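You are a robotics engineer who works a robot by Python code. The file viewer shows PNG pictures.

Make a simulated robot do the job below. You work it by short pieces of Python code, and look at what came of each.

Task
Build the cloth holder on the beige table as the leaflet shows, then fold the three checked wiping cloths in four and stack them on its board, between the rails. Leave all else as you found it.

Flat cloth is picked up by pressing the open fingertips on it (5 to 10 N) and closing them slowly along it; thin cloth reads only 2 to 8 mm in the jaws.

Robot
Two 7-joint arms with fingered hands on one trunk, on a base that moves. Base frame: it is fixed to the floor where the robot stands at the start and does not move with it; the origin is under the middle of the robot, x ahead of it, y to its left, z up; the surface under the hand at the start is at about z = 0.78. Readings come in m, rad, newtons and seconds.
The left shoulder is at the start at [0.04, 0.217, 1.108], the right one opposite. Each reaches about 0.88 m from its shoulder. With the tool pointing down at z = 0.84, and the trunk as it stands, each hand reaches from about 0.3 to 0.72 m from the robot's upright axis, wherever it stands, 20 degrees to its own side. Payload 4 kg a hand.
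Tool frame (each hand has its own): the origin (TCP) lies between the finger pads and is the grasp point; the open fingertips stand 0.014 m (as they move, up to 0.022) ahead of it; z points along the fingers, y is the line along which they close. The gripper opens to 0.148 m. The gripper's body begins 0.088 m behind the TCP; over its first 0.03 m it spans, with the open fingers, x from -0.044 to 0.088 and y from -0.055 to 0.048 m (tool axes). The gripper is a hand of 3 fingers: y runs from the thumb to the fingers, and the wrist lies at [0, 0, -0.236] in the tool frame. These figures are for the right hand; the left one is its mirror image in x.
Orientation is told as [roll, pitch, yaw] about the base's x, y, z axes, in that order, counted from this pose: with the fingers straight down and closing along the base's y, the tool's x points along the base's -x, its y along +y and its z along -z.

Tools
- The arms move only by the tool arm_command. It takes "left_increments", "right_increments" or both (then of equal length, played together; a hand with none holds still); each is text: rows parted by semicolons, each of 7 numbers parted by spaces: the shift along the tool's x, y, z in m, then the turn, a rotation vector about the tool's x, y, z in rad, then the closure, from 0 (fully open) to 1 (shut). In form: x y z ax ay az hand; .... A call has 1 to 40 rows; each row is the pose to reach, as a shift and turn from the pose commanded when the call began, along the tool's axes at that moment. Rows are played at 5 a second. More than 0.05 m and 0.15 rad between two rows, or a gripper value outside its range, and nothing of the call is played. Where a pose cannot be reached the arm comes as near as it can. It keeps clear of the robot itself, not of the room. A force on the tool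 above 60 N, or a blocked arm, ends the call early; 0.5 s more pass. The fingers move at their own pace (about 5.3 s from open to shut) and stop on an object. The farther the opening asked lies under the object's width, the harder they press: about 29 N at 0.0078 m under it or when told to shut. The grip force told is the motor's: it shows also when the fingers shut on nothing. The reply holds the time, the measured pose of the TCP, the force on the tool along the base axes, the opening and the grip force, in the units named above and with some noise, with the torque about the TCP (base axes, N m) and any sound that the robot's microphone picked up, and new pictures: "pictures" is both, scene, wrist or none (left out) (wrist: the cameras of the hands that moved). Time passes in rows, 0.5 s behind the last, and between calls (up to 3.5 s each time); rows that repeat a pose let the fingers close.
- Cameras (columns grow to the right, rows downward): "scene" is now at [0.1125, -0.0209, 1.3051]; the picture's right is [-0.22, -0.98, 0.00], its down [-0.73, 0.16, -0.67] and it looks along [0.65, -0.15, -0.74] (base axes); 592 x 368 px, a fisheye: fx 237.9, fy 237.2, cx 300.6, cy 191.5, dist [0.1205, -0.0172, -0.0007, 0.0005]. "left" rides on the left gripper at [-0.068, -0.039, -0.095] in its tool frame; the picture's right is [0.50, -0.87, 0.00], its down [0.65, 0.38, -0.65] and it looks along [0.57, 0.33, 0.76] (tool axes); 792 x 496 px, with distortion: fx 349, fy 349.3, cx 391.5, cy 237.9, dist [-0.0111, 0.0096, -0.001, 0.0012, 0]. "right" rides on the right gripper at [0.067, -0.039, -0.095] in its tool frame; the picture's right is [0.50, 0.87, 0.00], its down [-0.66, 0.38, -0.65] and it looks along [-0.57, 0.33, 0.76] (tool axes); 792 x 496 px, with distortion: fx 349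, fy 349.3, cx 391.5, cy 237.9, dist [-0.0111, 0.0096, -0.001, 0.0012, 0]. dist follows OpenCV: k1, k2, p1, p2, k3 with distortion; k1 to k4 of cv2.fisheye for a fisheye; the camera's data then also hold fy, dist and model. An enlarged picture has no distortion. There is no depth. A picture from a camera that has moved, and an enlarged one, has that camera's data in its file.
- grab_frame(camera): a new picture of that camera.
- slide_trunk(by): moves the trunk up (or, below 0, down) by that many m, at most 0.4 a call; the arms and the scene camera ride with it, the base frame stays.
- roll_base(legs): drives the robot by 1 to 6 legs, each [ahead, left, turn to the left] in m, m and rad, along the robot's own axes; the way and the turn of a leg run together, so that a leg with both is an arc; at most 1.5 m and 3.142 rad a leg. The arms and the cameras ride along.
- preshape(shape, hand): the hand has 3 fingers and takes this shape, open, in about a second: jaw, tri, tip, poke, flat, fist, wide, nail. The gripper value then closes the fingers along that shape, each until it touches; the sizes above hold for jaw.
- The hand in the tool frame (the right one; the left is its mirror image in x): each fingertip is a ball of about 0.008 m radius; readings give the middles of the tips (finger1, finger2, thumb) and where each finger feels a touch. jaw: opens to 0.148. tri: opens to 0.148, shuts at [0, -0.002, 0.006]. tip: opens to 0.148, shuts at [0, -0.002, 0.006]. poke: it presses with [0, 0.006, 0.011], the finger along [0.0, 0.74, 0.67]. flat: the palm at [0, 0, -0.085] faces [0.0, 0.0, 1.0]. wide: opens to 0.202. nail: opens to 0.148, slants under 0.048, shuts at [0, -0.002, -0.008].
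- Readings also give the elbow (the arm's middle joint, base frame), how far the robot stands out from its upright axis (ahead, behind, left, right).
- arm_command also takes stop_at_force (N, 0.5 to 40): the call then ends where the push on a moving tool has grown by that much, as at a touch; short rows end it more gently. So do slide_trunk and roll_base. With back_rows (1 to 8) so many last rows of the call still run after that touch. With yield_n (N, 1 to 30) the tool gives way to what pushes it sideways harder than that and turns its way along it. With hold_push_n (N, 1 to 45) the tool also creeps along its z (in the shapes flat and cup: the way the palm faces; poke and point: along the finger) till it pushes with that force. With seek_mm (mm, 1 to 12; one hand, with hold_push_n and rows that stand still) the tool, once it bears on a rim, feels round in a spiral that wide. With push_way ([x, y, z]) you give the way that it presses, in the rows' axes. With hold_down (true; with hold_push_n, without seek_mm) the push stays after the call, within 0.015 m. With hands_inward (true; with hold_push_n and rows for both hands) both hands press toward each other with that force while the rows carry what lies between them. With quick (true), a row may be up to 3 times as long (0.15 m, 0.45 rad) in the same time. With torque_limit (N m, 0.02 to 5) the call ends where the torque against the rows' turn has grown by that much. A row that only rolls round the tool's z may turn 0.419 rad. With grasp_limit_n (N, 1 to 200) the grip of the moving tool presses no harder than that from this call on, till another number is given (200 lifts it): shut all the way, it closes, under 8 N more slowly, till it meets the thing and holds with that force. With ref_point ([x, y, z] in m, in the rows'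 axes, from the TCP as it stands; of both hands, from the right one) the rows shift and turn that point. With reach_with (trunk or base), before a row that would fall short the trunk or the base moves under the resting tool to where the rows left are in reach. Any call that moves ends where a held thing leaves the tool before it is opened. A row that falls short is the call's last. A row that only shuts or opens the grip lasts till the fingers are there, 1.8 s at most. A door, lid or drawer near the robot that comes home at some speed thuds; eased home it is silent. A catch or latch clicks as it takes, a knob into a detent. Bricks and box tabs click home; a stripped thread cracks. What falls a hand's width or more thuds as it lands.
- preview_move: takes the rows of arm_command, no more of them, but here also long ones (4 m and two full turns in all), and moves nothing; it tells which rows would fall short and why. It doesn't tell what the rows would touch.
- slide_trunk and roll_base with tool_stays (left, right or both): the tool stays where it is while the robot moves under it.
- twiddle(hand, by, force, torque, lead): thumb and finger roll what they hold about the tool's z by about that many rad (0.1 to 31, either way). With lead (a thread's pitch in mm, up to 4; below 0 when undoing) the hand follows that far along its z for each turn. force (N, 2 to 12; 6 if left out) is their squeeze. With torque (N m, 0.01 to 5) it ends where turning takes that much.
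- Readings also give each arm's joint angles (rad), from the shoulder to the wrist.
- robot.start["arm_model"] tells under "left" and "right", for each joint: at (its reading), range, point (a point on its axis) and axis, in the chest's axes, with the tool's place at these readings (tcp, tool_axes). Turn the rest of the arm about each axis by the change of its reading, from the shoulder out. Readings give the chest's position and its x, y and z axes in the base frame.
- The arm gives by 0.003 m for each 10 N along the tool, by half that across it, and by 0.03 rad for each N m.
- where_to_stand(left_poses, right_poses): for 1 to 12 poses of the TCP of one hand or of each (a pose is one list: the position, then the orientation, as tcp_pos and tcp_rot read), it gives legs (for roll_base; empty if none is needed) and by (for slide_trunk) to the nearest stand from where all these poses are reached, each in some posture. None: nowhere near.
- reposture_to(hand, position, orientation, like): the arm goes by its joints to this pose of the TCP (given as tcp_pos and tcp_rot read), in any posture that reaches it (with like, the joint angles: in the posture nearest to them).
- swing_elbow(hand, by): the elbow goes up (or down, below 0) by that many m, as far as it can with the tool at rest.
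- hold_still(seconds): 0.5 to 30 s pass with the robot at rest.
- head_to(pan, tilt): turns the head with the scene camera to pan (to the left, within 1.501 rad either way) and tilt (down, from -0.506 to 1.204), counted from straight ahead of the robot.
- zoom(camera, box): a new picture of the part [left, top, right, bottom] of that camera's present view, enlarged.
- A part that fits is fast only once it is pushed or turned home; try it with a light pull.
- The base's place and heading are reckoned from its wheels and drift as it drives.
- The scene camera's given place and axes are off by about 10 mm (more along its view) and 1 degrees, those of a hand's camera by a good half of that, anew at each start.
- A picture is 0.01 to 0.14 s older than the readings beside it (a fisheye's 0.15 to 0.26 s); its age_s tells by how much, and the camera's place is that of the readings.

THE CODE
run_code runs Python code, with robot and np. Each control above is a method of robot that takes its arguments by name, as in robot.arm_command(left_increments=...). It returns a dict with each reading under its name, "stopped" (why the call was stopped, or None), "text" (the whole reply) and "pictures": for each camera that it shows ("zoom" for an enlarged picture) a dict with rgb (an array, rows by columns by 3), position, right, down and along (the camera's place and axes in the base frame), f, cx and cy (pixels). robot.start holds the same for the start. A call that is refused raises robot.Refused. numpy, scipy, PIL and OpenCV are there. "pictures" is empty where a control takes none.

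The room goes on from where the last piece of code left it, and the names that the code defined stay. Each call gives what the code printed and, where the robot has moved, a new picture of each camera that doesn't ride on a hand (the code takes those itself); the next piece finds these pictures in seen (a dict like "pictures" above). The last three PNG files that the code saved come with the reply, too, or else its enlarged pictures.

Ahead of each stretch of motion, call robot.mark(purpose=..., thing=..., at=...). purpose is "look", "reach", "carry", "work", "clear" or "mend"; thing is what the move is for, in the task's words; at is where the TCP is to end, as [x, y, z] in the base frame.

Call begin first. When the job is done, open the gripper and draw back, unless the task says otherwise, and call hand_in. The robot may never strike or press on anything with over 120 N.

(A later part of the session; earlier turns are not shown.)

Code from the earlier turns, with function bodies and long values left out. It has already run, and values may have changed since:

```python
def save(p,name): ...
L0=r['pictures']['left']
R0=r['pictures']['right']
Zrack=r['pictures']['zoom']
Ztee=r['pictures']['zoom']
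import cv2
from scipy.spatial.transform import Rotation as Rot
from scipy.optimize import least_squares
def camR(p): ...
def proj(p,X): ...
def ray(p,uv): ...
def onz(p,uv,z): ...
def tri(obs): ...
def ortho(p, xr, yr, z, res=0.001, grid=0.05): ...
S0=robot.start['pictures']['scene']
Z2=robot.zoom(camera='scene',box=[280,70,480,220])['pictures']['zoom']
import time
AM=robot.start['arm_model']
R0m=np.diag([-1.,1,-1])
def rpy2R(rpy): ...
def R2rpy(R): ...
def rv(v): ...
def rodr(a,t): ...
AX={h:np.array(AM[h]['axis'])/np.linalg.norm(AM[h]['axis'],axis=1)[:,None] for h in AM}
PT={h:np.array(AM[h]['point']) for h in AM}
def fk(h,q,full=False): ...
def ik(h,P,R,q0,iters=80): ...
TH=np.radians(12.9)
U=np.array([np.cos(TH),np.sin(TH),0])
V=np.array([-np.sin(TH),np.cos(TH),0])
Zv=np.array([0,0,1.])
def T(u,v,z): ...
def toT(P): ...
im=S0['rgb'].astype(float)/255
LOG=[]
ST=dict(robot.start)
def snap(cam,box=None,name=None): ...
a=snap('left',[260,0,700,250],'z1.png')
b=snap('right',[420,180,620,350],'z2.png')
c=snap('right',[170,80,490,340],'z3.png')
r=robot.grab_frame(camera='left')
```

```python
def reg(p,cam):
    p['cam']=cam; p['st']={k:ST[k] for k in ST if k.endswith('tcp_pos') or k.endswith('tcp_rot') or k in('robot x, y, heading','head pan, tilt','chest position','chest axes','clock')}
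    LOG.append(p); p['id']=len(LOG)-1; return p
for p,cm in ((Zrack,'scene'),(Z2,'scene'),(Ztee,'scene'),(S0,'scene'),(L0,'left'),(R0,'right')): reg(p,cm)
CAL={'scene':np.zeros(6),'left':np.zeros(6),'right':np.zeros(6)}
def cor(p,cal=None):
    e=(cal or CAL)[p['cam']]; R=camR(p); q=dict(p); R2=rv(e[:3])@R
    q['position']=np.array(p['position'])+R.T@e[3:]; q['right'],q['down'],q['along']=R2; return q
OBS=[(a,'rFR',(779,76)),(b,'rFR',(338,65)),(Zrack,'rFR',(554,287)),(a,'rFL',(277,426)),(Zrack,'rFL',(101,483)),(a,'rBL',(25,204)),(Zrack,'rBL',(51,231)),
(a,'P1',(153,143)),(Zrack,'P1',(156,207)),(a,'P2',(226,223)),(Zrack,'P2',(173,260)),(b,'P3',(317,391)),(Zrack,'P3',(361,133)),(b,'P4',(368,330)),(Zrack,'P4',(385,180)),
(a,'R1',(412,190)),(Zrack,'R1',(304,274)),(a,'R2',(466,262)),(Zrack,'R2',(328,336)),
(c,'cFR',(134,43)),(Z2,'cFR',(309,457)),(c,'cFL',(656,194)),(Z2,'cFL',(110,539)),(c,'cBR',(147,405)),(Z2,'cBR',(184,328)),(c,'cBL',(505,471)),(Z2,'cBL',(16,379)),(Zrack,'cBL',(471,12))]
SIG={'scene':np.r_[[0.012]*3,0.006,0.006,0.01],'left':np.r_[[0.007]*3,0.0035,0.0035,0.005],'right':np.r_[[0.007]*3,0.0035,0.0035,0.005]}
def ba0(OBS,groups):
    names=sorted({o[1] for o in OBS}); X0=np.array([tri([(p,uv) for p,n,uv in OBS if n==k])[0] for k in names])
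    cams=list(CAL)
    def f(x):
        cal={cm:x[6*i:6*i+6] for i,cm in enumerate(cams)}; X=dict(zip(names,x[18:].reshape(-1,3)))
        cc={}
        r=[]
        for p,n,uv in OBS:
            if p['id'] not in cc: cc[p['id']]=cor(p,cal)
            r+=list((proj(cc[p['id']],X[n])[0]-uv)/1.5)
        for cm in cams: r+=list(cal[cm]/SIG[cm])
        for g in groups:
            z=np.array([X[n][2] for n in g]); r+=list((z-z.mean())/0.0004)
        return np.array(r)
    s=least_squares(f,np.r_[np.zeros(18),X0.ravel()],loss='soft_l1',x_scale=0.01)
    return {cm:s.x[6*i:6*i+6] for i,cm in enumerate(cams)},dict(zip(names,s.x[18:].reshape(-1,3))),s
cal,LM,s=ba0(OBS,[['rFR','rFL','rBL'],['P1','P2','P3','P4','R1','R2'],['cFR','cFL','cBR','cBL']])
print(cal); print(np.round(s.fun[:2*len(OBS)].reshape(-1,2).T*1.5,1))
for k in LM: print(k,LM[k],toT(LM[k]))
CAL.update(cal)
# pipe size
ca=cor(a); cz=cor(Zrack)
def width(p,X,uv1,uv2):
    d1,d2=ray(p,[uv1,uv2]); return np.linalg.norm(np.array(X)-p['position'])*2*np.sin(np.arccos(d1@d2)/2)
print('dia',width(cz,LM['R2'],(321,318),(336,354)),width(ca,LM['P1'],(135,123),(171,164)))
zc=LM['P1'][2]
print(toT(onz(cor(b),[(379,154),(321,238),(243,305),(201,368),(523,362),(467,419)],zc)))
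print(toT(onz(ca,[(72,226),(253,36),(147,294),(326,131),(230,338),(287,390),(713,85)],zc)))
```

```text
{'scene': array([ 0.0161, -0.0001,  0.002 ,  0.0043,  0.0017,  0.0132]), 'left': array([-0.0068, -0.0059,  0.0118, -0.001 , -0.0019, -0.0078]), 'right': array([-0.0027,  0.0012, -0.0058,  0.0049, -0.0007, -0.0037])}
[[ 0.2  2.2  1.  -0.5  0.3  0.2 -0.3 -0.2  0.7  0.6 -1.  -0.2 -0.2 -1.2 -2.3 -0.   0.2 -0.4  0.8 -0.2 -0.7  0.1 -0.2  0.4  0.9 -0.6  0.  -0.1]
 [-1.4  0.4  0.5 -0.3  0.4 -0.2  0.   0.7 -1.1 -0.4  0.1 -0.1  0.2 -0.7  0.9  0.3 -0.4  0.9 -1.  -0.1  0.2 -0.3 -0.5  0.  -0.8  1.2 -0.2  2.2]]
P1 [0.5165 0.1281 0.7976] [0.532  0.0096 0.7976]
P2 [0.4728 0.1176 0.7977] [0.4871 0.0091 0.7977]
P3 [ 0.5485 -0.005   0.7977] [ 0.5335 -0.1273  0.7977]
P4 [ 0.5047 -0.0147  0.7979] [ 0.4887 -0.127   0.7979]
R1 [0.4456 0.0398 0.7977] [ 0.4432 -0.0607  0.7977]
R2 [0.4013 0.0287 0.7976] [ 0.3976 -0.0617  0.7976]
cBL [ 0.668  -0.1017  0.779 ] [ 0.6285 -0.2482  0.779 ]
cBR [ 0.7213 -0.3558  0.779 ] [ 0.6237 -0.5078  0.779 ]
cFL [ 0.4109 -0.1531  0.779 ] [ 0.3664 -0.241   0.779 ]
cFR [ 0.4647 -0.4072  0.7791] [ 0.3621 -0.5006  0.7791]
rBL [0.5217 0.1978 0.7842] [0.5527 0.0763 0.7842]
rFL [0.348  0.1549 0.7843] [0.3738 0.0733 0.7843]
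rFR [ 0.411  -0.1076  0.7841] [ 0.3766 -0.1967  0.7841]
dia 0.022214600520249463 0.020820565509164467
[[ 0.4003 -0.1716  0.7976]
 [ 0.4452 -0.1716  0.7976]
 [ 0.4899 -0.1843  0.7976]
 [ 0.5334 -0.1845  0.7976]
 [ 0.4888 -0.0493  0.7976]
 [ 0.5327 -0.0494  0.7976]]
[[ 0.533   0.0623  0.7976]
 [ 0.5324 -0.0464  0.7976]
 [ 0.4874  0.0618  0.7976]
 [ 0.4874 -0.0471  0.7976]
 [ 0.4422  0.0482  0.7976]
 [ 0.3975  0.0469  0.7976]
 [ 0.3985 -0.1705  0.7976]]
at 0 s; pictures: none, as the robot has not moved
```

```python
def Rz(a): return rv([0,0,a])
def axes(x=None,y=None,z=None):
    n=lambda v:np.array(v,float)/np.linalg.norm(v)
    if z is not None and x is not None: z=n(z); y=n(np.cross(z,x)); x=np.cross(y,z)
    elif z is not None and y is not None: z=n(z); x=n(np.cross(y,z)); y=np.cross(z,x)
    else: x=n(x); z=n(np.cross(x,y)); y=np.cross(z,x)
    return np.stack([x,y,z],1)
def hdir(deg): a=np.radians(deg); return np.cos(a)*U+np.sin(a)*V
def chest_of(u0,v0,phi,h):
    R=Rz(TH+np.radians(phi)); return T(u0,v0,h)+R@[0.005,0,0],R
def test(h,stand,poses,q0):
    c,Rc=chest_of(*stand); out=[]
    for P,R in poses:
        q,e=ik(h,Rc.T@(P-c),Rc.T@R,q0); 
        pts=fk(h,q,True)[2]
        out.append((q,e,np.linalg.norm(pts[5]-pts[1]),toT(Rc@pts[3]+c)))
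    return out
qL=np.array(robot.start['left_joint angles']); qR=np.array(robot.start['right_joint angles'])
pick=[(T(u,v-0.023,0.803),axes(x=V,z=-Zv)) for u,v in ((0.532,0.009),(0.533,-0.127),(0.487,0.009),(0.488,-0.127))]
place=[(T(u,v,0.87),axes(x=-Zv,z=hdir(d))) for u,v,d in ((0.58,-0.86,-42),(0.435,-0.86,-55),(0.58,-0.62,-50),(0.435,-0.62,-55))]
rail=[(T(u,-0.06-0.07,0.803),axes(x=V,z=-Zv)) for u in (0.443,0.398)]+[(T(0.27,v,0.93),axes(x=U,z=-Zv)) for v in (-0.62,-0.86)]
for stand in [(0.05,-0.45,-30,1.107),(0.05,-0.5,-30,1.107),(0.05,-0.45,-45,1.107),(0.05,-0.55,-15,1.107),(0.05,-0.55,-30,1.107),(0.05,-0.55,-45,1.107)]:
    print(stand)
    for q,e,d,el in test('left',stand,pick[:2]+place+rail,qL): print('  ',np.round(q,2),round(e,4),round(d,3),el)
```

```text
(0.05, -0.45, -30, 1.107)
   [ 0.37  2.   -1.15  1.89 -1.57  0.9  -2.95] 0.0052 0.432 [0.3348 0.033  1.2314]
   [ 1.72  1.75 -1.94  2.14 -2.22  1.67 -2.72] 0.0 0.37 [0.3463 0.051  1.0912]
   [ 1.85 -0.35 -2.52  1.33 -2.81  1.22  0.43] 0.1218 0.545 [ 0.4082 -0.5698  1.18  ]
   [ 2.08 -0.35 -2.52  1.67 -2.81  1.    0.64] 0.176 0.481 [ 0.3866 -0.5572  1.2531]
   [ 0.01 -0.14  0.05  2.14 -2.75  0.85 -2.43] 0.0 0.369 [ 0.1982 -0.3411  0.7462]
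   [-0.37 -0.33 -0.06  2.41 -2.69  0.91 -2.71] 0.0002 0.298 [ 0.0523 -0.3391  0.7746]
   [ 1.65  1.99 -1.91  2.4  -2.31  1.7  -2.7 ] 0.0 0.3 [0.2624 0.0775 1.087 ]
   [ 1.81  2.12 -2.01  2.46 -2.39  1.85 -2.83] 0.0153 0.283 [0.2178 0.08   1.0546]
   [ 1.85  0.07 -1.61  2.21 -1.85  1.66 -2.58] 0.0 0.352 [ 0.496  -0.4619  1.2096]
   [ 1.98 -0.35 -1.87  1.34 -1.49  1.39 -2.95] 0.0428 0.545 [ 0.3841 -0.5678  1.2347]
(0.05, -0.5, -30, 1.107)
   [ 0.54  1.98 -1.29  1.83 -1.7   0.94 -2.95] 0.0325 0.445 [ 0.3212 -0.0044  1.2119]
   [ 1.72  1.85 -1.92  2.05 -2.22  1.7  -2.91] 0.0 0.391 [0.3122 0.0143 1.0863]
   [ 1.94 -0.35 -2.52  1.53 -2.81  1.37  0.48] 0.136 0.508 [ 0.4016 -0.6159  1.2089]
   [ 2.16 -0.35 -2.52  1.83 -2.81  1.1   0.68] 0.1821 0.445 [ 0.3765 -0.6013  1.2755]
   [-0.06  0.02  0.08  2.21 -2.66  0.82 -2.32] 0.0001 0.351 [ 0.2062 -0.3293  0.7416]
   [-0.4   0.07 -0.18  2.46 -2.81  0.63 -2.16] 0.0047 0.283 [ 0.1061 -0.2584  0.7596]
   [ 1.64  2.1  -1.88  2.3  -2.28  1.7  -2.92] 0.0002 0.328 [0.2213 0.033  1.0864]
   [ 1.62  2.22 -1.88  2.42 -2.31  1.7  -2.91] 0.0 0.295 [0.1772 0.0338 1.0882]
   [ 1.85  0.15 -1.58  2.39 -1.86  1.66 -2.48] 0.0 0.304 [ 0.5105 -0.485   1.2095]
   [ 2.01 -0.32 -1.87  1.41 -1.49  1.43 -2.95] 0.0212 0.531 [ 0.3891 -0.6097  1.2447]
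(0.05, -0.45, -45, 1.107)
   [ 0.92  2.24 -1.79  1.91 -1.68  0.88 -2.95] 0.0245 0.427 [0.3287 0.0087 1.2254]
   [ 1.63  2.18 -1.85  2.2  -2.25  1.7  -2.84] 0.0 0.355 [0.3244 0.0294 1.0871]
   [ 1.89 -0.16 -2.52  1.54 -2.81  1.51  0.39] 0.1402 0.508 [ 0.4249 -0.6224  1.1997]
   [ 2.1  -0.35 -2.52  1.89 -2.81  1.53  0.63] 0.1449 0.432 [ 0.3461 -0.6394  1.2569]
   [-0.1  -0.15  0.35  2.29 -2.68  0.88 -2.46] 0.0001 0.329 [ 0.1957 -0.3501  0.7441]
   [ 2.21 -0.35 -2.52  2.46 -2.81  1.92  0.89] 0.2048 0.283 [ 0.3333 -0.6265  1.2892]
   [ 1.59  2.44 -1.87  2.42 -2.31  1.68 -2.87] 0.0 0.295 [0.2291 0.0414 1.0924]
   [ 1.4   2.52 -1.9   2.46 -2.2   1.42 -2.8 ] 0.0144 0.283 [0.2041 0.0388 1.1437]
   [ 1.84  0.28 -1.6   2.39 -1.87  1.69 -2.35] 0.0 0.303 [ 0.5276 -0.5191  1.204 ]
   [ 1.94 -0.16 -1.89  1.38 -1.57  1.53 -2.95] 0.0028 0.537 [ 0.4069 -0.623   1.2291]
(0.05, -0.55, -15, 1.107)
   [-0.33  1.86 -0.27  1.62 -1.76  1.03 -2.95] 0.0718 0.491 [ 0.2935 -0.0256  1.1906]
   [ 2.15  1.45 -2.45  1.84 -2.03  1.51 -2.95] 0.0001 0.442 [ 0.301  -0.019   1.1223]
   [ 1.99 -0.35 -2.52  1.49 -2.81  0.93  0.56] 0.1591 0.517 [ 0.4148 -0.5697  1.2236]
   [ 2.07 -0.35 -2.15  1.91 -2.81  1.34  0.28] 0.1977 0.426 [ 0.3967 -0.5721  1.2552]
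   [ 0.09  0.28 -0.31  2.1  -2.66  0.61 -1.98] 0.0 0.38 [ 0.2302 -0.277   0.7589]
   [-0.24  0.26 -0.36  2.42 -2.76  0.65 -2.06] 0.0001 0.294 [ 0.1125 -0.254   0.7557]
   [ 1.38  1.73 -1.66  2.11 -2.16  1.58 -2.95] 0.0001 0.377 [0.2121 0.01   1.1102]
   [ 1.54  1.85 -1.81  2.24 -2.22  1.62 -2.95] 0.0001 0.342 [0.1683 0.0153 1.1024]
   [ 1.86  0.07 -1.57  2.39 -1.84  1.64 -2.64] 0.0 0.303 [ 0.4824 -0.4454  1.2149]
   [ 1.98 -0.35 -1.74  1.57 -1.59  1.42 -2.95] 0.0419 0.5 [ 0.4016 -0.5778  1.2371]
(0.05, -0.55, -30, 1.107)
   [ 0.51  1.97 -1.33  1.76 -1.69  0.85 -2.95] 0.0578 0.462 [ 0.3238 -0.0555  1.2122]
   [ 1.13  1.9  -1.52  1.95 -1.97  1.39 -2.95] 0.0001 0.417 [ 0.3028 -0.0341  1.1464]
   [ 2.03 -0.35 -2.52  1.73 -2.81  1.5   0.55] 0.1513 0.467 [ 0.3932 -0.6611  1.2357]
   [ 2.23 -0.35 -2.52  1.98 -2.81  1.2   0.74] 0.1904 0.409 [ 0.3658 -0.6452  1.2953]
   [-0.15  0.28  0.04  2.26 -2.63  0.64 -2.04] 0.0 0.339 [ 0.2258 -0.2848  0.7559]
   [-0.48  0.32 -0.17  2.46 -2.81  0.38 -1.87] 0.0151 0.283 [ 0.1326 -0.2197  0.7848]
   [ 1.25  2.13 -1.71  2.17 -2.05  1.35 -2.95] 0.0 0.361 [ 0.215  -0.0192  1.156 ]
   [ 1.29  2.25 -1.77  2.28 -2.1   1.35 -2.95] 0.0 0.331 [ 0.1708 -0.0195  1.1577]
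   [ 1.98  0.21 -1.68  2.46 -1.71  1.49 -2.45] 0.0207 0.283 [ 0.5074 -0.5073  1.2494]
   [ 1.85 -0.2  -1.67  1.63 -1.81  1.68 -2.9 ] 0.0 0.488 [ 0.4364 -0.6389  1.2036]
(0.05, -0.55, -45, 1.107)
   [ 1.06  2.3  -1.94  1.74 -1.83  0.86 -2.95] 0.0821 0.465 [ 0.2966 -0.0776  1.206 ]
   [ 0.79  2.22 -1.69  1.97 -1.57  0.83 -2.95] 0.0012 0.412 [ 0.3493 -0.1055  1.2443]
   [ 2.04 -0.12 -2.52  1.93 -2.81  1.73  0.5 ] 0.1721 0.421 [ 0.4232 -0.7022  1.252 ]
   [ 2.38 -0.35 -2.52  2.46 -2.81  1.65  0.96] 0.1817 0.283 [ 0.3078 -0.7009  1.3362]
   [-0.43  0.31  0.31  2.37 -2.65  0.5  -1.86] 0.0 0.308 [ 0.2348 -0.2589  0.781 ]
   [-0.77  0.27  0.04  2.46 -2.81  0.07 -1.71] 0.0283 0.283 [ 0.1442 -0.1997  0.8323]
   [ 0.91  2.42 -1.9   2.14 -1.71  0.78 -2.95] 0.0001 0.369 [ 0.2705 -0.0913  1.2549]
   [ 0.94  2.52 -1.99  2.23 -1.8   0.75 -2.93] 0.0001 0.345 [ 0.2343 -0.0923  1.2619]
   [ 2.39  0.21 -2.13  2.46 -1.28  0.97 -2.44] 0.0606 0.283 [ 0.4501 -0.5708  1.3636]
   [ 1.84  0.07 -1.68  1.85 -1.85  1.69 -2.69] 0.0 0.441 [ 0.4789 -0.6784  1.203 ]
at 0 s; pictures: none, as the robot has not moved
```

```python
def lineX(p1,a1,p2,a2):
    A=np.array([a1,-a2]).T; t=np.linalg.lstsq(A,p2-p1,rcond=None)[0]; return (p1+t[0]*a1+p2+t[1]*a2)/2
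GEO={}
for h in AM:
    S=lineX(PT[h][0],AX[h][0],PT[h][1],AX[h][1]); W=lineX(PT[h][4],AX[h][4],PT[h][5],AX[h][5])
    Rt=np.array(AM[h]['tool_axes']).T
    GEO[h]=dict(S=S,W=W,Rt=Rt,wt=Rt.T@(W-np.array(AM[h]['tcp'])),at=np.array(AM[h]['at']),lo=np.array(AM[h]['range'])[:,0],hi=np.array(AM[h]['range'])[:,1])
    print(h,S,W,GEO[h]['wt'])
def rodv(a,t):
    K=np.array([[0,-a[2],a[1]],[a[2],0,-a[0]],[-a[1],a[0],0]]); t=np.asarray(t)[...,None,None]
    return np.eye(3)+np.sin(t)*K+(1-np.cos(t))*(K@K)
def ang(a,p,q):
    return np.arctan2(np.cross(p,q)@a,(p*q).sum(-1)-(p@a)*(q@a))
def dec3(a1,a2,a3,R,sg):
    # R = R(a1,t1) R(a2,t2) R(a3,t3), batch
    w=R@a3; d=w@a1; k=(a1@a2)*(a2@a3); A=a1@a3-k; B=a1@np.cross(a2,a3); n=np.hypot(A,B)
    c=(d-k)/n; ok=abs(c)<=1; t2=np.arctan2(B,A)+sg*np.arccos(np.clip(c,-1,1))
    R2=rodv(a2,t2); t1=ang(a1,R2@a3,w); R3=np.swapaxes(rodv(a1,t1)@R2,-1,-2)@R
    e=np.cross(a3,a2); t3=ang(a3,np.broadcast_to(e,w.shape),R3@e)
    return np.stack([t1,t2,t3],-1),ok
SW=np.radians(np.arange(0,360,6.))
def ikall(h,P,R):
    g=GEO[h]; a=AX[h]; W=P+R@g['wt']; D=W-g['S']; L=np.linalg.norm(D); E=PT[h][3]
    p=g['W']-E; s=g['S']-E; k=(p@a[3])*(s@a[3]); A=s@p-k; B=s@np.cross(a[3],p); n=np.hypot(A,B)
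    c=((p@p+s@s-L*L)/2-k)/n
    if abs(c)>1: return np.zeros((0,7)),np.zeros((0,3)),np.zeros(0),np.zeros(0)
    best=None
    for sg in (1,-1):
        t4=np.arctan2(B,A)+sg*np.arccos(c); q4=(t4+g['at'][3]+np.pi)%(2*np.pi)-np.pi
        if g['lo'][3]<q4<g['hi'][3] and (best is None or q4>best): best=q4
    if best is None: return np.zeros((0,7)),np.zeros((0,3)),np.zeros(0),np.zeros(0)
    q4=best; R4=rodr(a[3],q4-g['at'][3]); W0=E+R4@p-g['S']; n0=W0/np.linalg.norm(W0); n1=D/L
    e0=(E-g['S'])-((E-g['S'])@n0)*n0; e0/=np.linalg.norm(e0); e1=-Zv+n1[2]*n1; e1/=np.linalg.norm(e1)
    Rb=np.stack([n1,e1,np.cross(n1,e1)],1)@np.stack([n0,e0,np.cross(n0,e0)],1).T
    Rs=rodv(n1,SW*(1 if h=='left' else -1))@Rb; El=Rs@(E-g['S'])+g['S']
    Rw=np.swapaxes(Rs@R4,-1,-2)@R@g['Rt'].T
    Q=[];EL=[];SWs=[];M=[]
    for s1 in (1,-1):
        ts,ok1=dec3(a[0],a[1],a[2],Rs,s1)
        for s2 in (1,-1):
            tw,ok2=dec3(a[4],a[5],a[6],Rw,s2)
            q=np.c_[ts,np.full(len(SW),q4-g['at'][3]),tw]+g['at']; q=(q+np.pi)%(2*np.pi)-np.pi
            m=np.minimum(q-g['lo'],g['hi']-q).min(1); ok=ok1&ok2&(m>0)
            Q.append(q[ok]);EL.append(El[ok]);SWs.append(np.degrees(SW[ok]));M.append(m[ok])
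    return np.vstack(Q),np.vstack(EL),np.concatenate(SWs),np.concatenate(M)
for h,q in (('left',qL),('right',qR)):
    Q,EL,sw,M=ikall(h,*fk(h,q)); i=np.argmin(abs(Q-q).sum(1)); print(Q[i],q,sw[i],EL[i])
    for i in range(0,len(Q),3): print(h,sw[i].round(),np.round(Q[i],2),M[i].round(2))
```

```text
left [0.0353 0.2176 0.0007] [0.4778 0.1038 0.1155] [-0.     -0.     -0.2357]
right [ 0.0352 -0.2156  0.0012] [ 0.3489 -0.2736  0.1201] [-0.     -0.     -0.2357]
[ 1.8515  0.4706 -1.617   1.714  -1.9648  1.9753 -0.9763] [ 1.838  0.471 -1.597  1.714 -1.986  1.997 -0.984] 96.00000000000001 [0.3611 0.3564 0.0947]
left 66.0 [ 1.49  0.39 -1.06  1.71 -2.85  2.82 -1.54] 0.01
left 84.0 [ 1.7   0.46 -1.39  1.71 -2.23  2.24 -1.09] 0.62
left 102.0 [ 1.93  0.46 -1.73  1.71 -1.85  1.86 -0.94] 0.8
left 120.0 [ 2.14  0.4  -2.06  1.71 -1.52  1.53 -0.91] 0.51
left 138.0 [ 2.32  0.28 -2.35  1.71 -1.19  1.26 -0.97] 0.21
left 66.0 [ 1.49  0.39 -1.06  1.71  2.81 -2.82 -2.16] 0.04
left 84.0 [ 1.7   0.46 -1.39  1.71  2.52 -2.24 -2.63] 0.34
left 102.0 [ 1.93  0.46 -1.73  1.71  2.47 -1.86 -2.91] 0.1
left 138.0 [ 2.32  0.28 -2.35  1.71  2.66 -1.26  2.87] 0.13
[ 1.7009  1.0475 -1.2812  2.251  -2.1172  2.3224  1.9702] [ 1.679  1.044 -1.253  2.251 -2.136  2.347  1.958] 78.0 [ 0.2397 -0.5175  0.0377]
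right 90.0 [-1.11  2.08  1.44  2.25 -1.9   2.01  2.09] 0.04
right 108.0 [-0.69  2.18  0.88  2.25 -1.64  1.62  2.16] 0.26
right 126.0 [-0.45  2.37  0.5   2.25 -1.39  1.27  2.14] 0.2
right 90.0 [-1.11  2.08  1.44  2.25  2.58 -2.01  0.29] 0.04
right 108.0 [-0.69  2.18  0.88  2.25  2.47 -1.62 -0.01] 0.26
right 126.0 [-0.45  2.37  0.5   2.25  2.46 -1.27 -0.29] 0.2
right 66.0 [ 1.43  0.97 -0.92  2.25 -2.48  2.76  1.69] 0.11
right 84.0 [ 1.86  1.06 -1.49  2.25 -2.    2.16  2.04] 0.26
right 102.0 [ 2.33  1.01 -2.09  2.25 -1.72  1.75  2.15] 0.26
right 120.0 [ 2.63  0.84 -2.53  2.25 -1.47  1.39  2.16] 0.03
right 78.0 [ 1.7   1.05 -1.28  2.25  2.74 -2.32  0.54] 0.13
right 96.0 [ 2.19  1.04 -1.91  2.25  2.53 -1.88  0.18] 0.26
right 114.0 [ 2.55  0.91 -2.41  2.25  2.46 -1.5  -0.1 ] 0.16
at 0 s; pictures: none, as the robot has not moved
```

```python
def sols(h,stand,P,R,br=1,swr=(20,135)):
    c,Rc=chest_of(*stand); Pl=Rc.T@(P-c); Rl=Rc.T@R
    Q,EL,sw,M=ikall(h,Pl,Rl)
    if len(Q)==0: return Q,EL,sw,M
    W=Pl+Rl@GEO[h]['wt']; Ew=EL@Rc.T+c
    def trunk(p): # clearance from trunk outline
        d=np.c_[np.maximum(abs(p[...,0]-0.03)-0.11,0),np.maximum(abs(p[...,1])-0.09,0)]; return np.linalg.norm(d,axis=1)-0.10+np.maximum(p[...,2]+0.1,0)*0.5
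    ok=(np.sign(Q[:,5])==br)&(sw>swr[0])&(sw<swr[1])&(Ew[:,2]>0.9)&(trunk(EL)>0.06)&(trunk(W[None])>0.07)&(trunk((EL+W)/2)>0.06)&(Q[:,0]>-0.3)
    M=np.minimum(M,np.minimum(abs(Q[:,5])*0.6,(Q[:,3]-0.3)))
    return Q[ok],Ew[ok],sw[ok],M[ok]
def score(h,stand,P,R,br=1):
    Q,E,sw,M=sols(h,stand,P,R,br); return M.max() if len(M) else -1
socks=[(0.58,-0.86),(0.435,-0.86),(0.58,-0.62),(0.435,-0.62)]
posts=[(0.532,0.009),(0.533,-0.127),(0.487,0.009),(0.488,-0.127)]
t0=time.time(); res=[]
ds=list(range(-90,91,15))
for h in ('left','right'):
  for br in (1,-1):
    for phi in (-60,-45,-30,-15,0,15,30,45):
      for v0 in np.arange(-0.7,0.0,0.1):
        st=(0.04,v0,phi,1.107)
        pk=[min(score(h,st,T(u,v+s*(0.023 if h=='right' else -0.023),0.803),axes(x=s*V,z=-Zv),br) for u,v in (posts[0],posts[3])) for s in (1,-1)]
        if max(pk)<0.05: continue
        pl=[[score(h,st,T(u,v,0.87),axes(x=Zv*(1 if h=='right' else -1),z=hdir(d)),br) for d in ds] for u,v in socks]
        pl=np.array(pl); res.append((min(max(pk),pl.max(1).min()),h,br,phi,round(v0,2),np.round(pk,2),pl.max(1).round(2),[ds[i] for i in pl.argmax(1)]))
res.sort(key=lambda r:-r[0])
for r in res[:30]: print(r)
print(time.time()-t0)
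```

```text
(np.float64(0.4198129363903396), 'left', 1, 0, np.float64(-0.6), array([0.2, 0.5]), array([0.42, 0.45, 0.61, 0.42]), [-60, -75, -90, -90])
(np.float64(0.4196927904799249), 'left', -1, 0, np.float64(-0.6), array([0.76, 0.23]), array([0.42, 0.45, 0.56, 0.42]), [-60, -75, -45, -90])
(np.float64(0.4030003472816169), 'left', 1, -15, np.float64(-0.5), array([0.25, 0.53]), array([0.47, 0.49, 0.55, 0.4 ]), [-60, -75, -15, -90])
(np.float64(0.40288020137120223), 'left', -1, -15, np.float64(-0.5), array([0.45, 0.53]), array([0.47, 0.49, 0.55, 0.4 ]), [-60, -75, -15, -90])
(np.float64(0.379358624442276), 'right', 1, 0, np.float64(-0.1), array([0.24, 0.38]), array([0.73, 0.86, 0.69, 0.94]), [-75, -90, 30, 45])
(np.float64(0.379358624442276), 'right', -1, 0, np.float64(-0.1), array([0.24, 0.38]), array([0.85, 0.9 , 0.69, 0.72]), [-60, -75, 30, 45])
(np.float64(0.36903361298033266), 'left', 1, -15, np.float64(-0.6), array([0.22, 0.73]), array([0.65, 0.53, 0.56, 0.37]), [-45, -75, -90, -90])
(np.float64(0.36903361298033266), 'left', -1, -15, np.float64(-0.6), array([0.65, 0.37]), array([0.61, 0.53, 0.54, 0.37]), [-45, -75, -90, -90])
(np.float64(0.3174244438969594), 'left', -1, -15, np.float64(-0.7), array([ 0.32, -1.  ]), array([0.6 , 0.38, 0.5 , 0.38]), [-15, -90, -90, -90])
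(np.float64(0.29799042360064254), 'left', 1, -30, np.float64(-0.5), array([0.33, 0.44]), array([0.67, 0.61, 0.44, 0.3 ]), [-45, -75, -90, -90])
(np.float64(0.29799042360064254), 'left', -1, -30, np.float64(-0.5), array([0.34, 0.44]), array([0.63, 0.58, 0.44, 0.3 ]), [-45, -60, -90, -90])
(np.float64(0.2975091831392369), 'right', 1, 15, np.float64(-0.1), array([0.53, 0.45]), array([0.76, 0.33, 0.58, 0.3 ]), [-75, 0, -60, 60])
(np.float64(0.29514955724654124), 'left', 1, -30, np.float64(-0.6), array([0.21, 0.52]), array([0.64, 0.48, 0.55, 0.3 ]), [-30, -90, -90, -90])
(np.float64(0.29514955724654124), 'left', -1, -30, np.float64(-0.6), array([0.54, 0.29]), array([0.64, 0.48, 0.55, 0.3 ]), [-30, -90, -90, -90])
(np.float64(0.28315013452622395), 'right', 1, 15, np.float64(-0.2), array([0.29, 0.44]), array([0.92, 0.28, 0.75, 0.45]), [-75, 15, 60, 90])
(np.float64(0.2500303467638587), 'left', 1, -30, np.float64(-0.4), array([0.2 , 0.25]), array([0.5 , 0.52, 0.53, 0.41]), [-60, -75, -60, -90])
(np.float64(0.2500303467638587), 'left', -1, -30, np.float64(-0.4), array([0.2 , 0.25]), array([0.5 , 0.51, 0.53, 0.41]), [-60, -75, -60, -90])
(np.float64(0.24776443034674456), 'left', 1, -15, np.float64(-0.7), array([ 0.25, -1.  ]), array([0.6 , 0.38, 0.69, 0.49]), [-15, -90, -90, -90])
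(np.float64(0.23443907899766936), 'right', 1, 30, np.float64(-0.3), array([0.33, 0.5 ]), array([0.29, 0.23, 0.61, 0.23]), [30, 45, 90, 90])
(np.float64(0.23409202742048718), 'right', -1, 15, np.float64(-0.2), array([0.29, 0.44]), array([0.84, 0.23, 0.75, 0.45]), [-60, 15, 60, 90])
(np.float64(0.2167755288638058), 'right', 1, 30, np.float64(-0.1), array([0.31, 0.24]), array([0.77, 0.22, 0.35, 0.29]), [-90, -90, 45, 60])
(np.float64(0.2167755288638058), 'right', -1, 30, np.float64(-0.1), array([0.31, 0.24]), array([0.77, 0.22, 0.22, 0.29]), [-90, -90, 30, 60])
(np.float64(0.19969456470838987), 'right', -1, 15, np.float64(-0.1), array([0.53, 0.45]), array([0.93, 0.69, 0.58, 0.2 ]), [-75, -90, -60, 30])
(np.float64(0.1978334084850366), 'left', 1, -45, np.float64(-0.4), array([0.12, 0.2 ]), array([0.71, 0.7 , 0.49, 0.25]), [-45, -75, -75, -90])
(np.float64(0.1978334084850366), 'left', -1, -45, np.float64(-0.4), array([0.12, 0.2 ]), array([0.69, 0.63, 0.49, 0.25]), [-45, -60, -75, -90])
(np.float64(0.18243200939574367), 'left', 1, -45, np.float64(-0.5), array([0.22, 0.26]), array([0.77, 0.51, 0.47, 0.18]), [-30, -90, -90, -90])
(np.float64(0.18243200939574367), 'left', -1, -45, np.float64(-0.5), array([0.31, 0.24]), array([0.76, 0.51, 0.47, 0.18]), [-30, -90, -90, -90])
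(np.float64(0.17182810857732328), 'left', 1, -15, np.float64(-0.4), array([0.08, 0.38]), array([0.17, 0.26, 0.68, 0.45]), [-75, -75, -45, -75])
(np.float64(0.17182810857732328), 'left', -1, -15, np.float64(-0.4), array([0.35, 0.38]), array([0.17, 0.25, 0.62, 0.45]), [-75, -75, -45, -75])
(np.float64(0.169978492845885), 'left', 1, 0, np.float64(-0.5), array([0.26, 0.7 ]), array([0.17, 0.27, 0.64, 0.42]), [-60, -75, -30, -75])
5.702112436294556
at 0 s; pictures: none, as the robot has not moved
```

```python
def show(h,st,P,R,label,brs=(1,-1)):
    for br in brs:
        Q,E,sw,M=sols(h,st,P,R,br)
        if len(Q)==0: print(label,br,'none'); continue
        # split into runs
        idx=np.arange(len(Q)); runs=np.split(idx,np.where(abs(np.diff(Q,axis=0)).max(1)>1.5)[0]+1)
        for r in runs:
            i=r[np.argmax(M[r])]
            if M[i]>0.05: print(label,br,'sw %d..%d best %d'%(sw[r[0]],sw[r[-1]],sw[i]),np.round(Q[i],2),'m %.2f'%M[i],'elb',np.round(toT(E[i]),2))
st=(0.04,-0.55,-15,1.107)
for s in (1,-1):
    for u,v in (posts[0],posts[3]): show('left',st,T(u,v-s*0.023,0.803),axes(x=s*V,z=-Zv),'pick s%d %s'%(s,(u,v)))
for u,v in socks:
    for d in (-75,-45,-15): show('left',st,T(u,v,0.87),axes(x=-Zv,z=hdir(d)),'place %s d%d'%((u,v),d))
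print()
st=(0.04,-0.15,0,1.107)
for s in (1,-1):
    for u,v in (posts[0],posts[3]): show('right',st,T(u,v+s*0.023,0.803),axes(x=s*V,z=-Zv),'pick s%d %s'%(s,(u,v)))
for u,v in socks:
    for d in (-75,-45,-15): show('right',st,T(u,v,0.87),axes(x=Zv,z=hdir(d)),'place %s d%d'%((u,v),d))
```

```text
pick s1 (0.532, 0.009) 1 sw 42..42 best 42 [0.21 1.   0.42 1.45 2.74 2.81 1.79] m 0.06 elb [ 0.28 -0.06  0.93]
pick s1 (0.532, 0.009) 1 sw 66..96 best 78 [-0.05  1.34  0.14  1.45 -2.47  2.    2.59] m 0.39 elb [ 0.25 -0.01  1.03]
pick s1 (0.532, 0.009) -1 sw 42..96 best 78 [-0.05  1.34  0.14  1.45  2.   -2.    0.77] m 0.86 elb [ 0.25 -0.01  1.03]
pick s1 (0.488, -0.127) 1 sw 102..108 best 108 [-0.27  1.68 -0.07  1.97 -2.02  1.44 -2.87] m 0.13 elb [ 0.27 -0.01  1.14]
pick s1 (0.488, -0.127) 1 sw 66..72 best 72 [-0.08  1.23  0.17  1.97 -2.66  2.24  2.93] m 0.07 elb [ 0.24 -0.02  0.99]
pick s1 (0.488, -0.127) -1 sw 102..96 best 102 [-0.2   1.6  -0.07  1.97  1.96 -1.56  1.14] m 0.54 elb [ 0.26 -0.01  1.11]
pick s-1 (0.532, 0.009) 1 sw 36..36 best 36 [ 0.28  1.    0.48  1.27  2.66  2.75 -1.51] m 0.11 elb [ 0.29 -0.07  0.94]
pick s-1 (0.532, 0.009) 1 sw 66..96 best 96 [ 0.03  1.52 -0.19  1.27 -2.09  1.69 -0.54] m 0.77 elb [ 0.26 -0.01  1.08]
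pick s-1 (0.532, 0.009) 1 sw 102..102 best 102 [ 1.63  1.56 -1.87  1.27 -1.97  1.6  -0.51] m 0.69 elb [ 0.26 -0.01  1.1 ]
pick s-1 (0.532, 0.009) -1 sw 36..96 best 59 [ 0.1   1.2   0.28  1.27  1.91 -2.28 -2.44] m 0.56 elb [ 0.26 -0.03  0.99]
pick s-1 (0.532, 0.009) -1 sw 102..102 best 102 [ 1.63  1.56 -1.87  1.27  2.12 -1.6  -2.7 ] m 0.30 elb [ 0.26 -0.01  1.1 ]
pick s-1 (0.488, -0.127) 1 sw 96..72 best 102 [ 1.04  1.63 -1.31  1.87 -2.08  1.56  0.05] m 0.64 elb [0.24 0.   1.11]
pick s-1 (0.488, -0.127) -1 sw 96..132 best 102 [ 1.04  1.63 -1.31  1.87  1.98 -1.56 -2.17] m 0.64 elb [0.24 0.   1.11]
pick s-1 (0.488, -0.127) -1 sw 54..72 best 72 [-0.23  1.23  0.35  1.87  2.07 -2.21 -1.92] m 0.64 elb [ 0.23 -0.02  0.99]
place (0.58, -0.86) d-75 1 sw 72..132 best 114 [ 1.4   0.17 -2.14  1.41  1.72  0.76  1.02] m 0.43 elb [ 0.49 -0.41  1.03]
place (0.58, -0.86) d-75 -1 sw 72..132 best 114 [ 1.4   0.17 -2.14  1.41 -1.02 -0.76 -1.73] m 0.43 elb [ 0.49 -0.41  1.03]
place (0.58, -0.86) d-45 1 sw 72..132 best 72 [ 0.99  0.12 -1.59  1.57  2.21  1.12 -0.21] m 0.52 elb [ 0.43 -0.42  0.91]
place (0.58, -0.86) d-45 -1 sw 72..132 best 90 [ 1.18  0.09 -1.85  1.57 -0.2  -1.29 -2.45] m 0.49 elb [ 0.46 -0.43  0.96]
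place (0.58, -0.86) d-15 1 sw 66..119 best 66 [ 0.96 -0.2  -1.6   1.29  1.96  1.85 -0.51] m 0.20 elb [ 0.39 -0.52  0.91]
place (0.58, -0.86) d-15 -1 sw 66..119 best 66 [ 0.96 -0.2  -1.6   1.29 -0.02 -1.85 -2.49] m 0.20 elb [ 0.39 -0.52  0.91]
place (0.435, -0.86) d-75 1 sw 78..132 best 96 [ 1.22  0.2  -1.98  1.85  2.07  0.95  0.22] m 0.57 elb [ 0.47 -0.39  0.97]
place (0.435, -0.86) d-75 -1 sw 78..132 best 96 [ 1.22  0.2  -1.98  1.85 -0.56 -0.95 -2.42] m 0.57 elb [ 0.47 -0.39  0.97]
place (0.435, -0.86) d-45 1 none
place (0.435, -0.86) d-45 -1 none
place (0.435, -0.86) d-15 1 none
place (0.435, -0.86) d-15 -1 none
place (0.58, -0.62) d-75 1 sw 78..132 best 114 [ 1.35  0.82 -2.07  1.79  1.18  0.7   1.28] m 0.42 elb [ 0.45 -0.18  1.03]
place (0.58, -0.62) d-75 -1 sw 84..132 best 114 [ 1.35  0.82 -2.07  1.79 -1.6  -0.7  -1.5 ] m 0.42 elb [ 0.45 -0.18  1.03]
place (0.58, -0.62) d-45 1 sw 78..132 best 78 [ 0.73  0.76 -1.36  2.1   2.16  0.89 -0.17] m 0.41 elb [ 0.38 -0.18  0.9 ]
place (0.58, -0.62) d-45 -1 sw 78..132 best 96 [ 1.06  0.76 -1.8   2.1  -0.52 -1.14 -2.49] m 0.41 elb [ 0.43 -0.19  0.96]
place (0.58, -0.62) d-15 1 none
place (0.58, -0.62) d-15 -1 none
place (0.435, -0.62) d-75 1 sw 84..132 best 96 [ 0.85  0.95 -1.65  2.25  1.74  0.48  0.44] m 0.26 elb [ 0.38 -0.12  0.95]
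place (0.435, -0.62) d-75 -1 sw 84..132 best 96 [ 0.85  0.95 -1.65  2.25 -1.16 -0.48 -2.45] m 0.26 elb [ 0.38 -0.12  0.95]
place (0.435, -0.62) d-45 1 none
place (0.435, -0.62) d-45 -1 none
place (0.435, -0.62) d-15 1 none
place (0.435, -0.62) d-15 -1 none

pick s1 (0.532, 0.009) 1 sw 59..119 best 84 [ 1.41 -0.33 -1.57  0.9  -2.3   1.84 -2.49] m 0.07 elb [ 0.41 -0.22  1.06]
pick s1 (0.532, 0.009) -1 sw 48..119 best 84 [ 1.41 -0.33 -1.57  0.9   2.01 -1.84  1.82] m 0.07 elb [ 0.41 -0.22  1.06]
pick s1 (0.488, -0.127) 1 sw 66..132 best 90 [ 1.46  0.12 -1.65  1.63 -2.25  1.8  -2.18] m 0.52 elb [ 0.44 -0.38  1.07]
pick s1 (0.488, -0.127) -1 sw 48..132 best 84 [ 1.39  0.12 -1.56  1.63  2.01 -1.91  2.12] m 0.52 elb [ 0.44 -0.38  1.04]
pick s-1 (0.532, 0.009) 1 sw 24..36 best 36 [ 1.04 -0.3  -0.9   1.13  2.77  2.59  0.  ] m 0.09 elb [ 0.39 -0.24  0.95]
pick s-1 (0.532, 0.009) 1 sw 59..132 best 84 [ 1.41 -0.17 -1.56  1.13 -2.32  1.86  0.71] m 0.23 elb [ 0.43 -0.27  1.05]
pick s-1 (0.532, 0.009) -1 sw 24..132 best 84 [ 1.41 -0.17 -1.56  1.13  2.01 -1.86 -1.24] m 0.23 elb [ 0.43 -0.27  1.05]
pick s-1 (0.488, -0.127) 1 sw 66..132 best 96 [ 1.52  0.23 -1.74  1.74 -2.15  1.68  1.  ] m 0.63 elb [ 0.44 -0.42  1.09]
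pick s-1 (0.488, -0.127) -1 sw 54..132 best 84 [ 1.38  0.24 -1.55  1.74  2.01 -1.92 -1.03] m 0.64 elb [ 0.44 -0.42  1.04]
place (0.58, -0.86) d-75 1 sw 66..132 best 66 [ 0.59  0.85 -0.59  1.2   2.04  1.66 -0.41] m 0.83 elb [ 0.24 -0.63  0.91]
place (0.58, -0.86) d-75 -1 sw 66..132 best 102 [ 1.03  1.   -1.5   1.2   0.44 -1.86 -2.09] m 0.90 elb [ 0.27 -0.66  1.  ]
place (0.58, -0.86) d-45 1 sw 72..132 best 84 [ 0.22  1.12 -0.46  1.45  2.24  1.04  0.03] m 0.62 elb [ 0.15 -0.69  0.95]
place (0.58, -0.86) d-45 -1 sw 72..132 best 114 [ 0.94  1.29 -1.57  1.45 -0.12 -1.29 -2.08] m 0.78 elb [ 0.19 -0.71  1.03]
place (0.58, -0.86) d-15 1 sw 66..132 best 132 [ 1.22  1.38 -2.06  1.22  1.61  0.93  1.33] m 0.51 elb [ 0.17 -0.72  1.06]
place (0.58, -0.86) d-15 -1 sw 72..132 best 132 [ 1.22  1.38 -2.06  1.22 -1.05 -0.93 -1.33] m 0.51 elb [ 0.17 -0.72  1.06]
place (0.435, -0.86) d-75 1 sw 78..132 best 78 [-0.04  1.04 -0.2   1.75  1.96  1.91 -0.5 ] m 0.76 elb [ 0.1  -0.68  0.92]
place (0.435, -0.86) d-75 -1 sw 78..132 best 90 [ 0.06  1.18 -0.45  1.75  0.23 -2.03 -2.19] m 0.76 elb [ 0.12 -0.7   0.96]
place (0.435, -0.86) d-45 1 sw 132..132 best 132 [ 1.57  1.58 -2.47  1.82  2.07  1.55  0.44] m 0.10 elb [ 0.09 -0.73  1.08]
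place (0.435, -0.86) d-45 -1 sw 132..132 best 132 [ 1.57  1.58 -2.47  1.82 -0.16 -1.55 -1.79] m 0.10 elb [ 0.09 -0.73  1.08]
place (0.435, -0.86) d-15 1 sw 72..132 best 72 [ 2.53  2.28 -2.47  1.52 -0.22  0.25  2.66] m 0.09 elb [-0.03 -0.65  0.91]
place (0.435, -0.86) d-15 -1 sw 78..132 best 78 [ 2.47  2.23 -2.51  1.52 -2.8  -0.25 -0.73] m 0.05 elb [-0.03 -0.66  0.93]
place (0.58, -0.62) d-45 1 sw 78..132 best 78 [ 0.51  0.93 -0.96  1.94  1.85  2.   -0.58] m 0.57 elb [ 0.21 -0.64  0.91]
place (0.58, -0.62) d-45 -1 sw 78..132 best 78 [ 0.51  0.93 -0.96  1.94  0.04 -2.   -2.4 ] m 0.57 elb [ 0.21 -0.64  0.91]
place (0.58, -0.62) d-15 1 sw 78..132 best 78 [-0.05  1.02 -0.31  1.98  2.18  0.9  -0.13] m 0.53 elb [ 0.1  -0.67  0.91]
place (0.58, -0.62) d-15 -1 sw 78..132 best 96 [ 0.22  1.22 -0.77  1.98 -0.47 -1.14 -2.45] m 0.53 elb [ 0.13 -0.7   0.97]
place (0.435, -0.62) d-75 1 none
place (0.435, -0.62) d-75 -1 none
place (0.435, -0.62) d-45 1 sw 84..108 best 84 [-0.05  1.03 -0.65  2.34  1.53  2.18 -0.72] m 0.17 elb [ 0.09 -0.67  0.9 ]
place (0.435, -0.62) d-45 -1 sw 84..108 best 84 [-0.05  1.03 -0.65  2.34 -0.09 -2.18 -2.34] m 0.17 elb [ 0.09 -0.67  0.9 ]
place (0.435, -0.62) d-15 1 none
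place (0.435, -0.62) d-15 -1 none
at 0 s; pictures: none, as the robot has not moved
```

```python
cz=cor(Ztee)
for n,pts in dict(A=[(117,322),(155,290),(92,292)],B=[(204,274),(273,283),(251,247)],C=[(372,235),(432,221),(371,203)],D=[(265,411),(236,369),(303,379)]).items():
    X=toT(onz(cz,pts,0.793)); c=(X[0]+X[1])/2; d=X[1]-X[0]; s=X[2]-c
    print(n,c,'len',np.linalg.norm(d).round(4),'bar dir',np.degrees(np.arctan2(d[1],d[0])).round(),'stem',np.linalg.norm(s).round(4),np.degrees(np.arctan2(s[1],s[0])).round())
print('wall',toT(onz(cz,[(5,298),(300,228),(445,190)],0.778)))
print('dia',width(cz,T(0.87,-0.63,0.793),(238,255),(234,301)))
p=snap('right',[0,70,130,190],'z1.png'); pr=p
p=snap('scene',[375,130,475,200],'z2.png'); ps=p
p=snap('scene',[340,170,500,290],'z3.png'); pl=p
```

```text
A [ 0.8714 -0.5402  0.793 ] len 0.0509 bar dir -60.0 stem 0.0342 32.0
B [ 0.8728 -0.6226  0.793 ] len 0.048 bar dir -130.0 stem 0.0469 -44.0
C [ 0.8834 -0.7699  0.793 ] len 0.0524 bar dir -92.0 stem 0.0416 -3.0
D [ 0.7517 -0.5542  0.793 ] len 0.0491 bar dir -11.0 stem 0.0372 -96.0
wall [[ 0.943  -0.4767  0.778 ]
 [ 0.9394 -0.722   0.778 ]
 [ 0.9423 -0.8588  0.778 ]]
dia 0.02995562483009692
at 0 s; pictures: z1.png, z2.png, z3.png
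```

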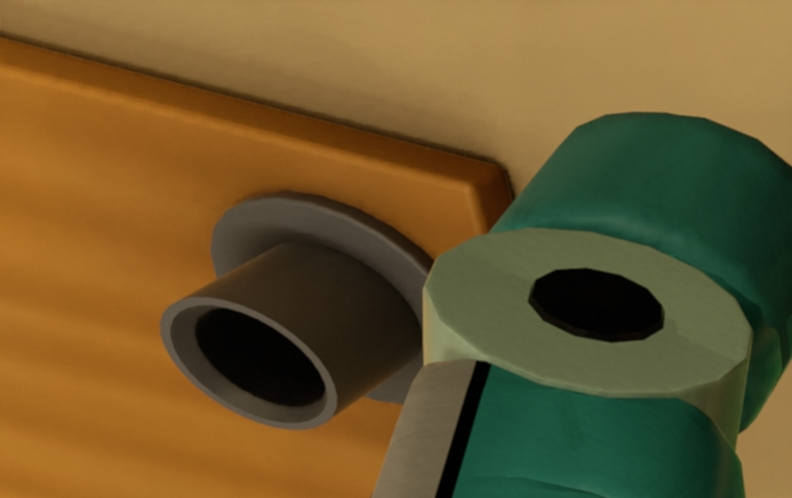

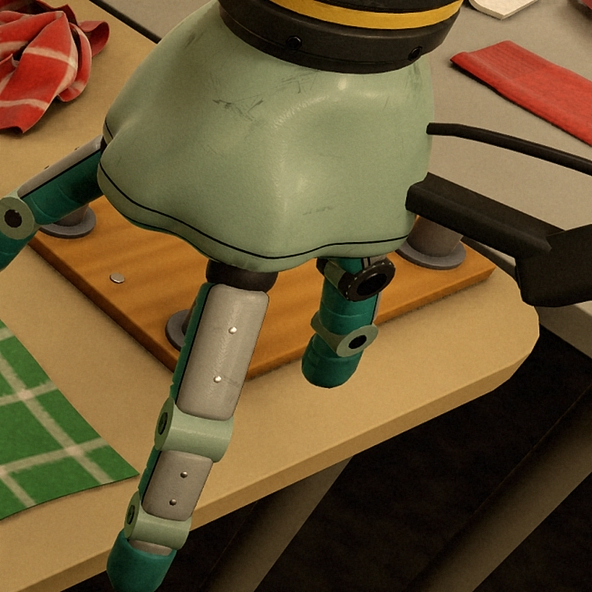

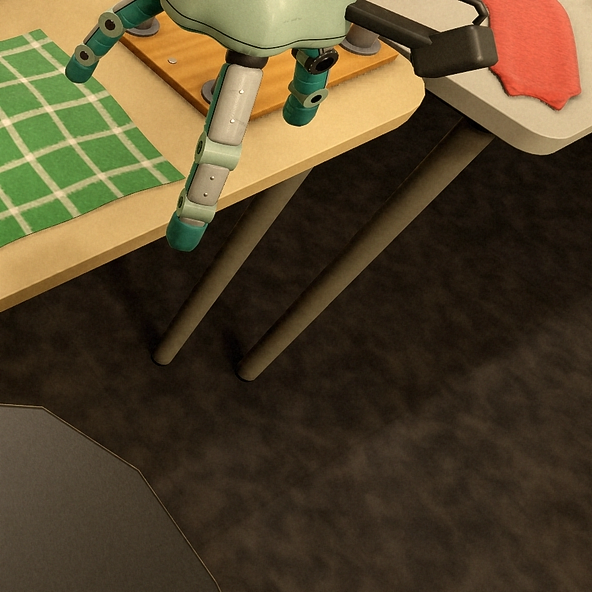

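```python
print('legs',toT(onz(cor(pl),[(162,360),(246,376)],0.0)))
print('left leg',toT(onz(cor(R0),[(512,80)],0.0)))
print('edges',toT(onz(cor(pl),[(0,300),(400,118),(424,95),(530,140),(590,128),(440,85)],0.778)))
print('sock flanges',toT(onz(cor(ps),[(65,221),(433,253),(190,332)],0.794)))
print('board',toT(onz(cor(ps),[(495,264),(225,381),(28,240)],0.79)),toT(onz(cor(ps),[(117,278)],0.79)))
print('FL flange',toT(onz(cor(pr),[(325,297)],0.794)),[toT(onz(cor(pr),[(249,363)],z)) for z in (0.815,0.82,0.825)],toT(onz(cor(pr),[(472,182)],0.79)))
print('sock dia',width(cor(pr),T(0.42,-0.61,0.82),(168,313),(330,413)))
```

```text
legs [[ 0.3939 -0.8077  0.    ]
 [ 0.2949 -0.9369  0.    ]]
left leg [[0.4088 0.0682 0.    ]]
edges [[ 0.3264 -0.264   0.778 ]
 [ 0.3282 -0.772   0.778 ]
 [ 0.3413 -0.8282  0.778 ]
 [ 0.2471 -0.8669  0.778 ]
 [ 0.2304 -0.9424  0.778 ]
 [ 0.3445 -0.8595  0.778 ]]
sock flanges [[ 0.5608 -0.605   0.794 ]
 [ 0.422  -0.8134  0.794 ]
 [ 0.434  -0.6027  0.794 ]]
board [[ 0.3975 -0.8484  0.79  ]
 [ 0.393  -0.5947  0.79  ]
 [ 0.5585 -0.5715  0.79  ]] [[ 0.4992 -0.6006  0.79  ]]
FL flange [[ 0.4267 -0.6136  0.794 ]] [array([[ 0.4319, -0.6152,  0.815 ]]), array([[ 0.4278, -0.6107,  0.82  ]]), array([[ 0.4237, -0.6061,  0.825 ]])] [[ 0.3923 -0.5803  0.79  ]]
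sock dia 0.027674811057295717
at 0 s; pictures: none, as the robot has not moved
```

```python
socks=[(0.56,-0.812),(0.423,-0.815),(0.562,-0.607),(0.427,-0.61)]
TEES=dict(A=(0.871,-0.540,31),B=(0.873,-0.623,-42),C=(0.883,-0.770,-2),D=(0.752,-0.554,-98))
def teeR(h,stem,back,tilt,top):
    # stem: unit vector of the stem; back: direction from tee to wrist at zero tilt
    a=np.radians(tilt); z=-(np.cos(a)*back-np.sin(a)*stem); R=axes(y=stem,z=z)
    if top=='f1': R=R@Rz(np.radians(120 if h=='left' else -120))
    if top=='f2': R=R@Rz(np.radians(-120 if h=='left' else 120))
    return R
Rt=teeR('left',-Zv,V,0,'f1'); print(Rt@[-0.071,0.041,0])
res=[]
for h in ('left','right'):
  sg=1 if h=='left' else -1
  for phi in (30,45,60,75,90):
    for v0 in np.arange(-0.8,-0.29,0.05):
      for ch in (1.03,1.107):
        u0={30:0.045,45:0.045,60:0.06,75:0.08,90:0.1}[phi]
        st=(u0,v0,-sg*phi,ch)
        pk=[max(score(h,st,T(u,v,0.795),teeR(h,hdir(a),Zv,15,top),br) for top in ('t','f1') for br in (1,-1)) for u,v,a in TEES.values()]
        if min(pk)<0: continue
        pl=[max(score(h,st,T(u,v,0.92),teeR(h,-Zv,sg*V,15,top),br) for top in ('t','f1') for br in (1,-1)) for u,v in socks]
        res.append((round(min(pk+pl),2),h,np.round(st,2),np.round(pk,2),np.round(pl,2)))
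res.sort(key=lambda r:-r[0])
for r in res[:25]: print(r)
```

```text
[0.    0.    0.082]
(np.float64(0.14), 'right', array([ 0.04, -0.45, 45.  ,  1.11]), array([0.66, 0.59, 0.3 , 0.8 ]), array([0.44, 0.14, 0.51, 0.2 ]))
(np.float64(0.12), 'right', array([ 0.04, -0.5 , 45.  ,  1.11]), array([0.64, 0.57, 0.47, 0.78]), array([0.46, 0.12, 0.56, 0.18]))
(np.float64(0.08), 'right', array([ 0.04, -0.45, 45.  ,  1.03]), array([0.71, 0.64, 0.38, 0.62]), array([0.42, 0.08, 0.38, 0.08]))
(np.float64(0.07), 'right', array([ 0.04, -0.55, 45.  ,  1.11]), array([0.59, 0.52, 0.57, 0.77]), array([0.45, 0.11, 0.47, 0.07]))
(np.float64(0.04), 'right', array([ 0.04, -0.5 , 45.  ,  1.03]), array([0.7 , 0.63, 0.53, 0.63]), array([0.37, 0.04, 0.43, 0.1 ]))
(np.float64(0.04), 'right', array([ 0.04, -0.4 , 45.  ,  1.03]), array([0.7 , 0.62, 0.04, 0.65]), array([0.14, 0.13, 0.36, 0.05]))
(-1, 'left', array([  0.04,  -0.8 , -45.  ,   1.03]), array([0.65, 0.59, 0.64, 0.92]), array([ 0.29, -1.  ,  0.36,  0.05]))
(-1, 'left', array([  0.04,  -0.8 , -45.  ,   1.11]), array([0.6 , 0.53, 0.58, 0.86]), array([ 0.36, -1.  ,  0.48,  0.16]))
(-1, 'left', array([  0.04,  -0.75, -45.  ,   1.03]), array([0.71, 0.64, 0.55, 0.95]), array([ 0.26, -1.  ,  0.39,  0.1 ]))
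(-1, 'left', array([  0.04,  -0.75, -45.  ,   1.11]), array([0.66, 0.59, 0.49, 0.95]), array([ 0.33, -1.  ,  0.52,  0.22]))
(-1, 'left', array([  0.04,  -0.7 , -45.  ,   1.03]), array([0.72, 0.65, 0.4 , 0.98]), array([ 0.25, -1.  ,  0.45,  0.05]))
(-1, 'left', array([  0.04,  -0.7 , -45.  ,   1.11]), array([0.68, 0.6 , 0.32, 0.94]), array([ 0.32, -1.  ,  0.53,  0.13]))
(-1, 'left', array([  0.04,  -0.65, -45.  ,   1.03]), array([0.71, 0.63, 0.09, 0.98]), array([ 0.27, -1.  ,  0.37, -1.  ]))
(-1, 'left', array([  0.06,  -0.8 , -60.  ,   1.03]), array([0.74, 0.78, 0.97, 0.51]), array([ 0.22, -1.  ,  0.03, -1.  ]))
(-1, 'left', array([  0.06,  -0.8 , -60.  ,   1.11]), array([0.82, 0.78, 0.93, 0.6 ]), array([ 0.29, -1.  ,  0.11, -1.  ]))
(-1, 'left', array([  0.06,  -0.75, -60.  ,   1.03]), array([0.8 , 0.84, 0.94, 0.55]), array([ 0.15, -1.  ,  0.05, -1.  ]))
(-1, 'left', array([  0.06,  -0.75, -60.  ,   1.11]), array([0.82, 0.86, 0.9 , 0.63]), array([ 0.23, -1.  ,  0.14, -1.  ]))
(-1, 'left', array([  0.06,  -0.7 , -60.  ,   1.03]), array([0.87, 0.94, 0.87, 0.61]), array([ 0.11, -1.  ,  0.09, -1.  ]))
(-1, 'left', array([  0.06,  -0.7 , -60.  ,   1.11]), array([0.9 , 0.9 , 0.83, 0.67]), array([ 0.19, -1.  ,  0.19, -1.  ]))
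(-1, 'left', array([  0.06,  -0.65, -60.  ,   1.03]), array([0.94, 0.95, 0.77, 0.69]), array([ 0.1 , -1.  ,  0.15, -1.  ]))
(-1, 'left', array([  0.06,  -0.65, -60.  ,   1.11]), array([0.96, 0.91, 0.72, 0.73]), array([ 0.18, -1.  ,  0.27, -1.  ]))
(-1, 'left', array([  0.06,  -0.6 , -60.  ,   1.03]), array([0.99, 0.93, 0.62, 0.78]), array([ 0.12, -1.  ,  0.23, -1.  ]))
(-1, 'left', array([  0.06,  -0.6 , -60.  ,   1.11]), array([0.95, 0.89, 0.57, 0.74]), array([ 0.2, -1. ,  0.3, -1. ]))
(-1, 'left', array([  0.06,  -0.55, -60.  ,   1.03]), array([0.95, 0.88, 0.39, 0.87]), array([ 0.17, -1.  ,  0.16, -1.  ]))
(-1, 'left', array([  0.06,  -0.55, -60.  ,   1.11]), array([0.91, 0.84, 0.32, 0.85]), array([ 0.24, -1.  ,  0.24, -1.  ]))
at 0 s; pictures: none, as the robot has not moved
```

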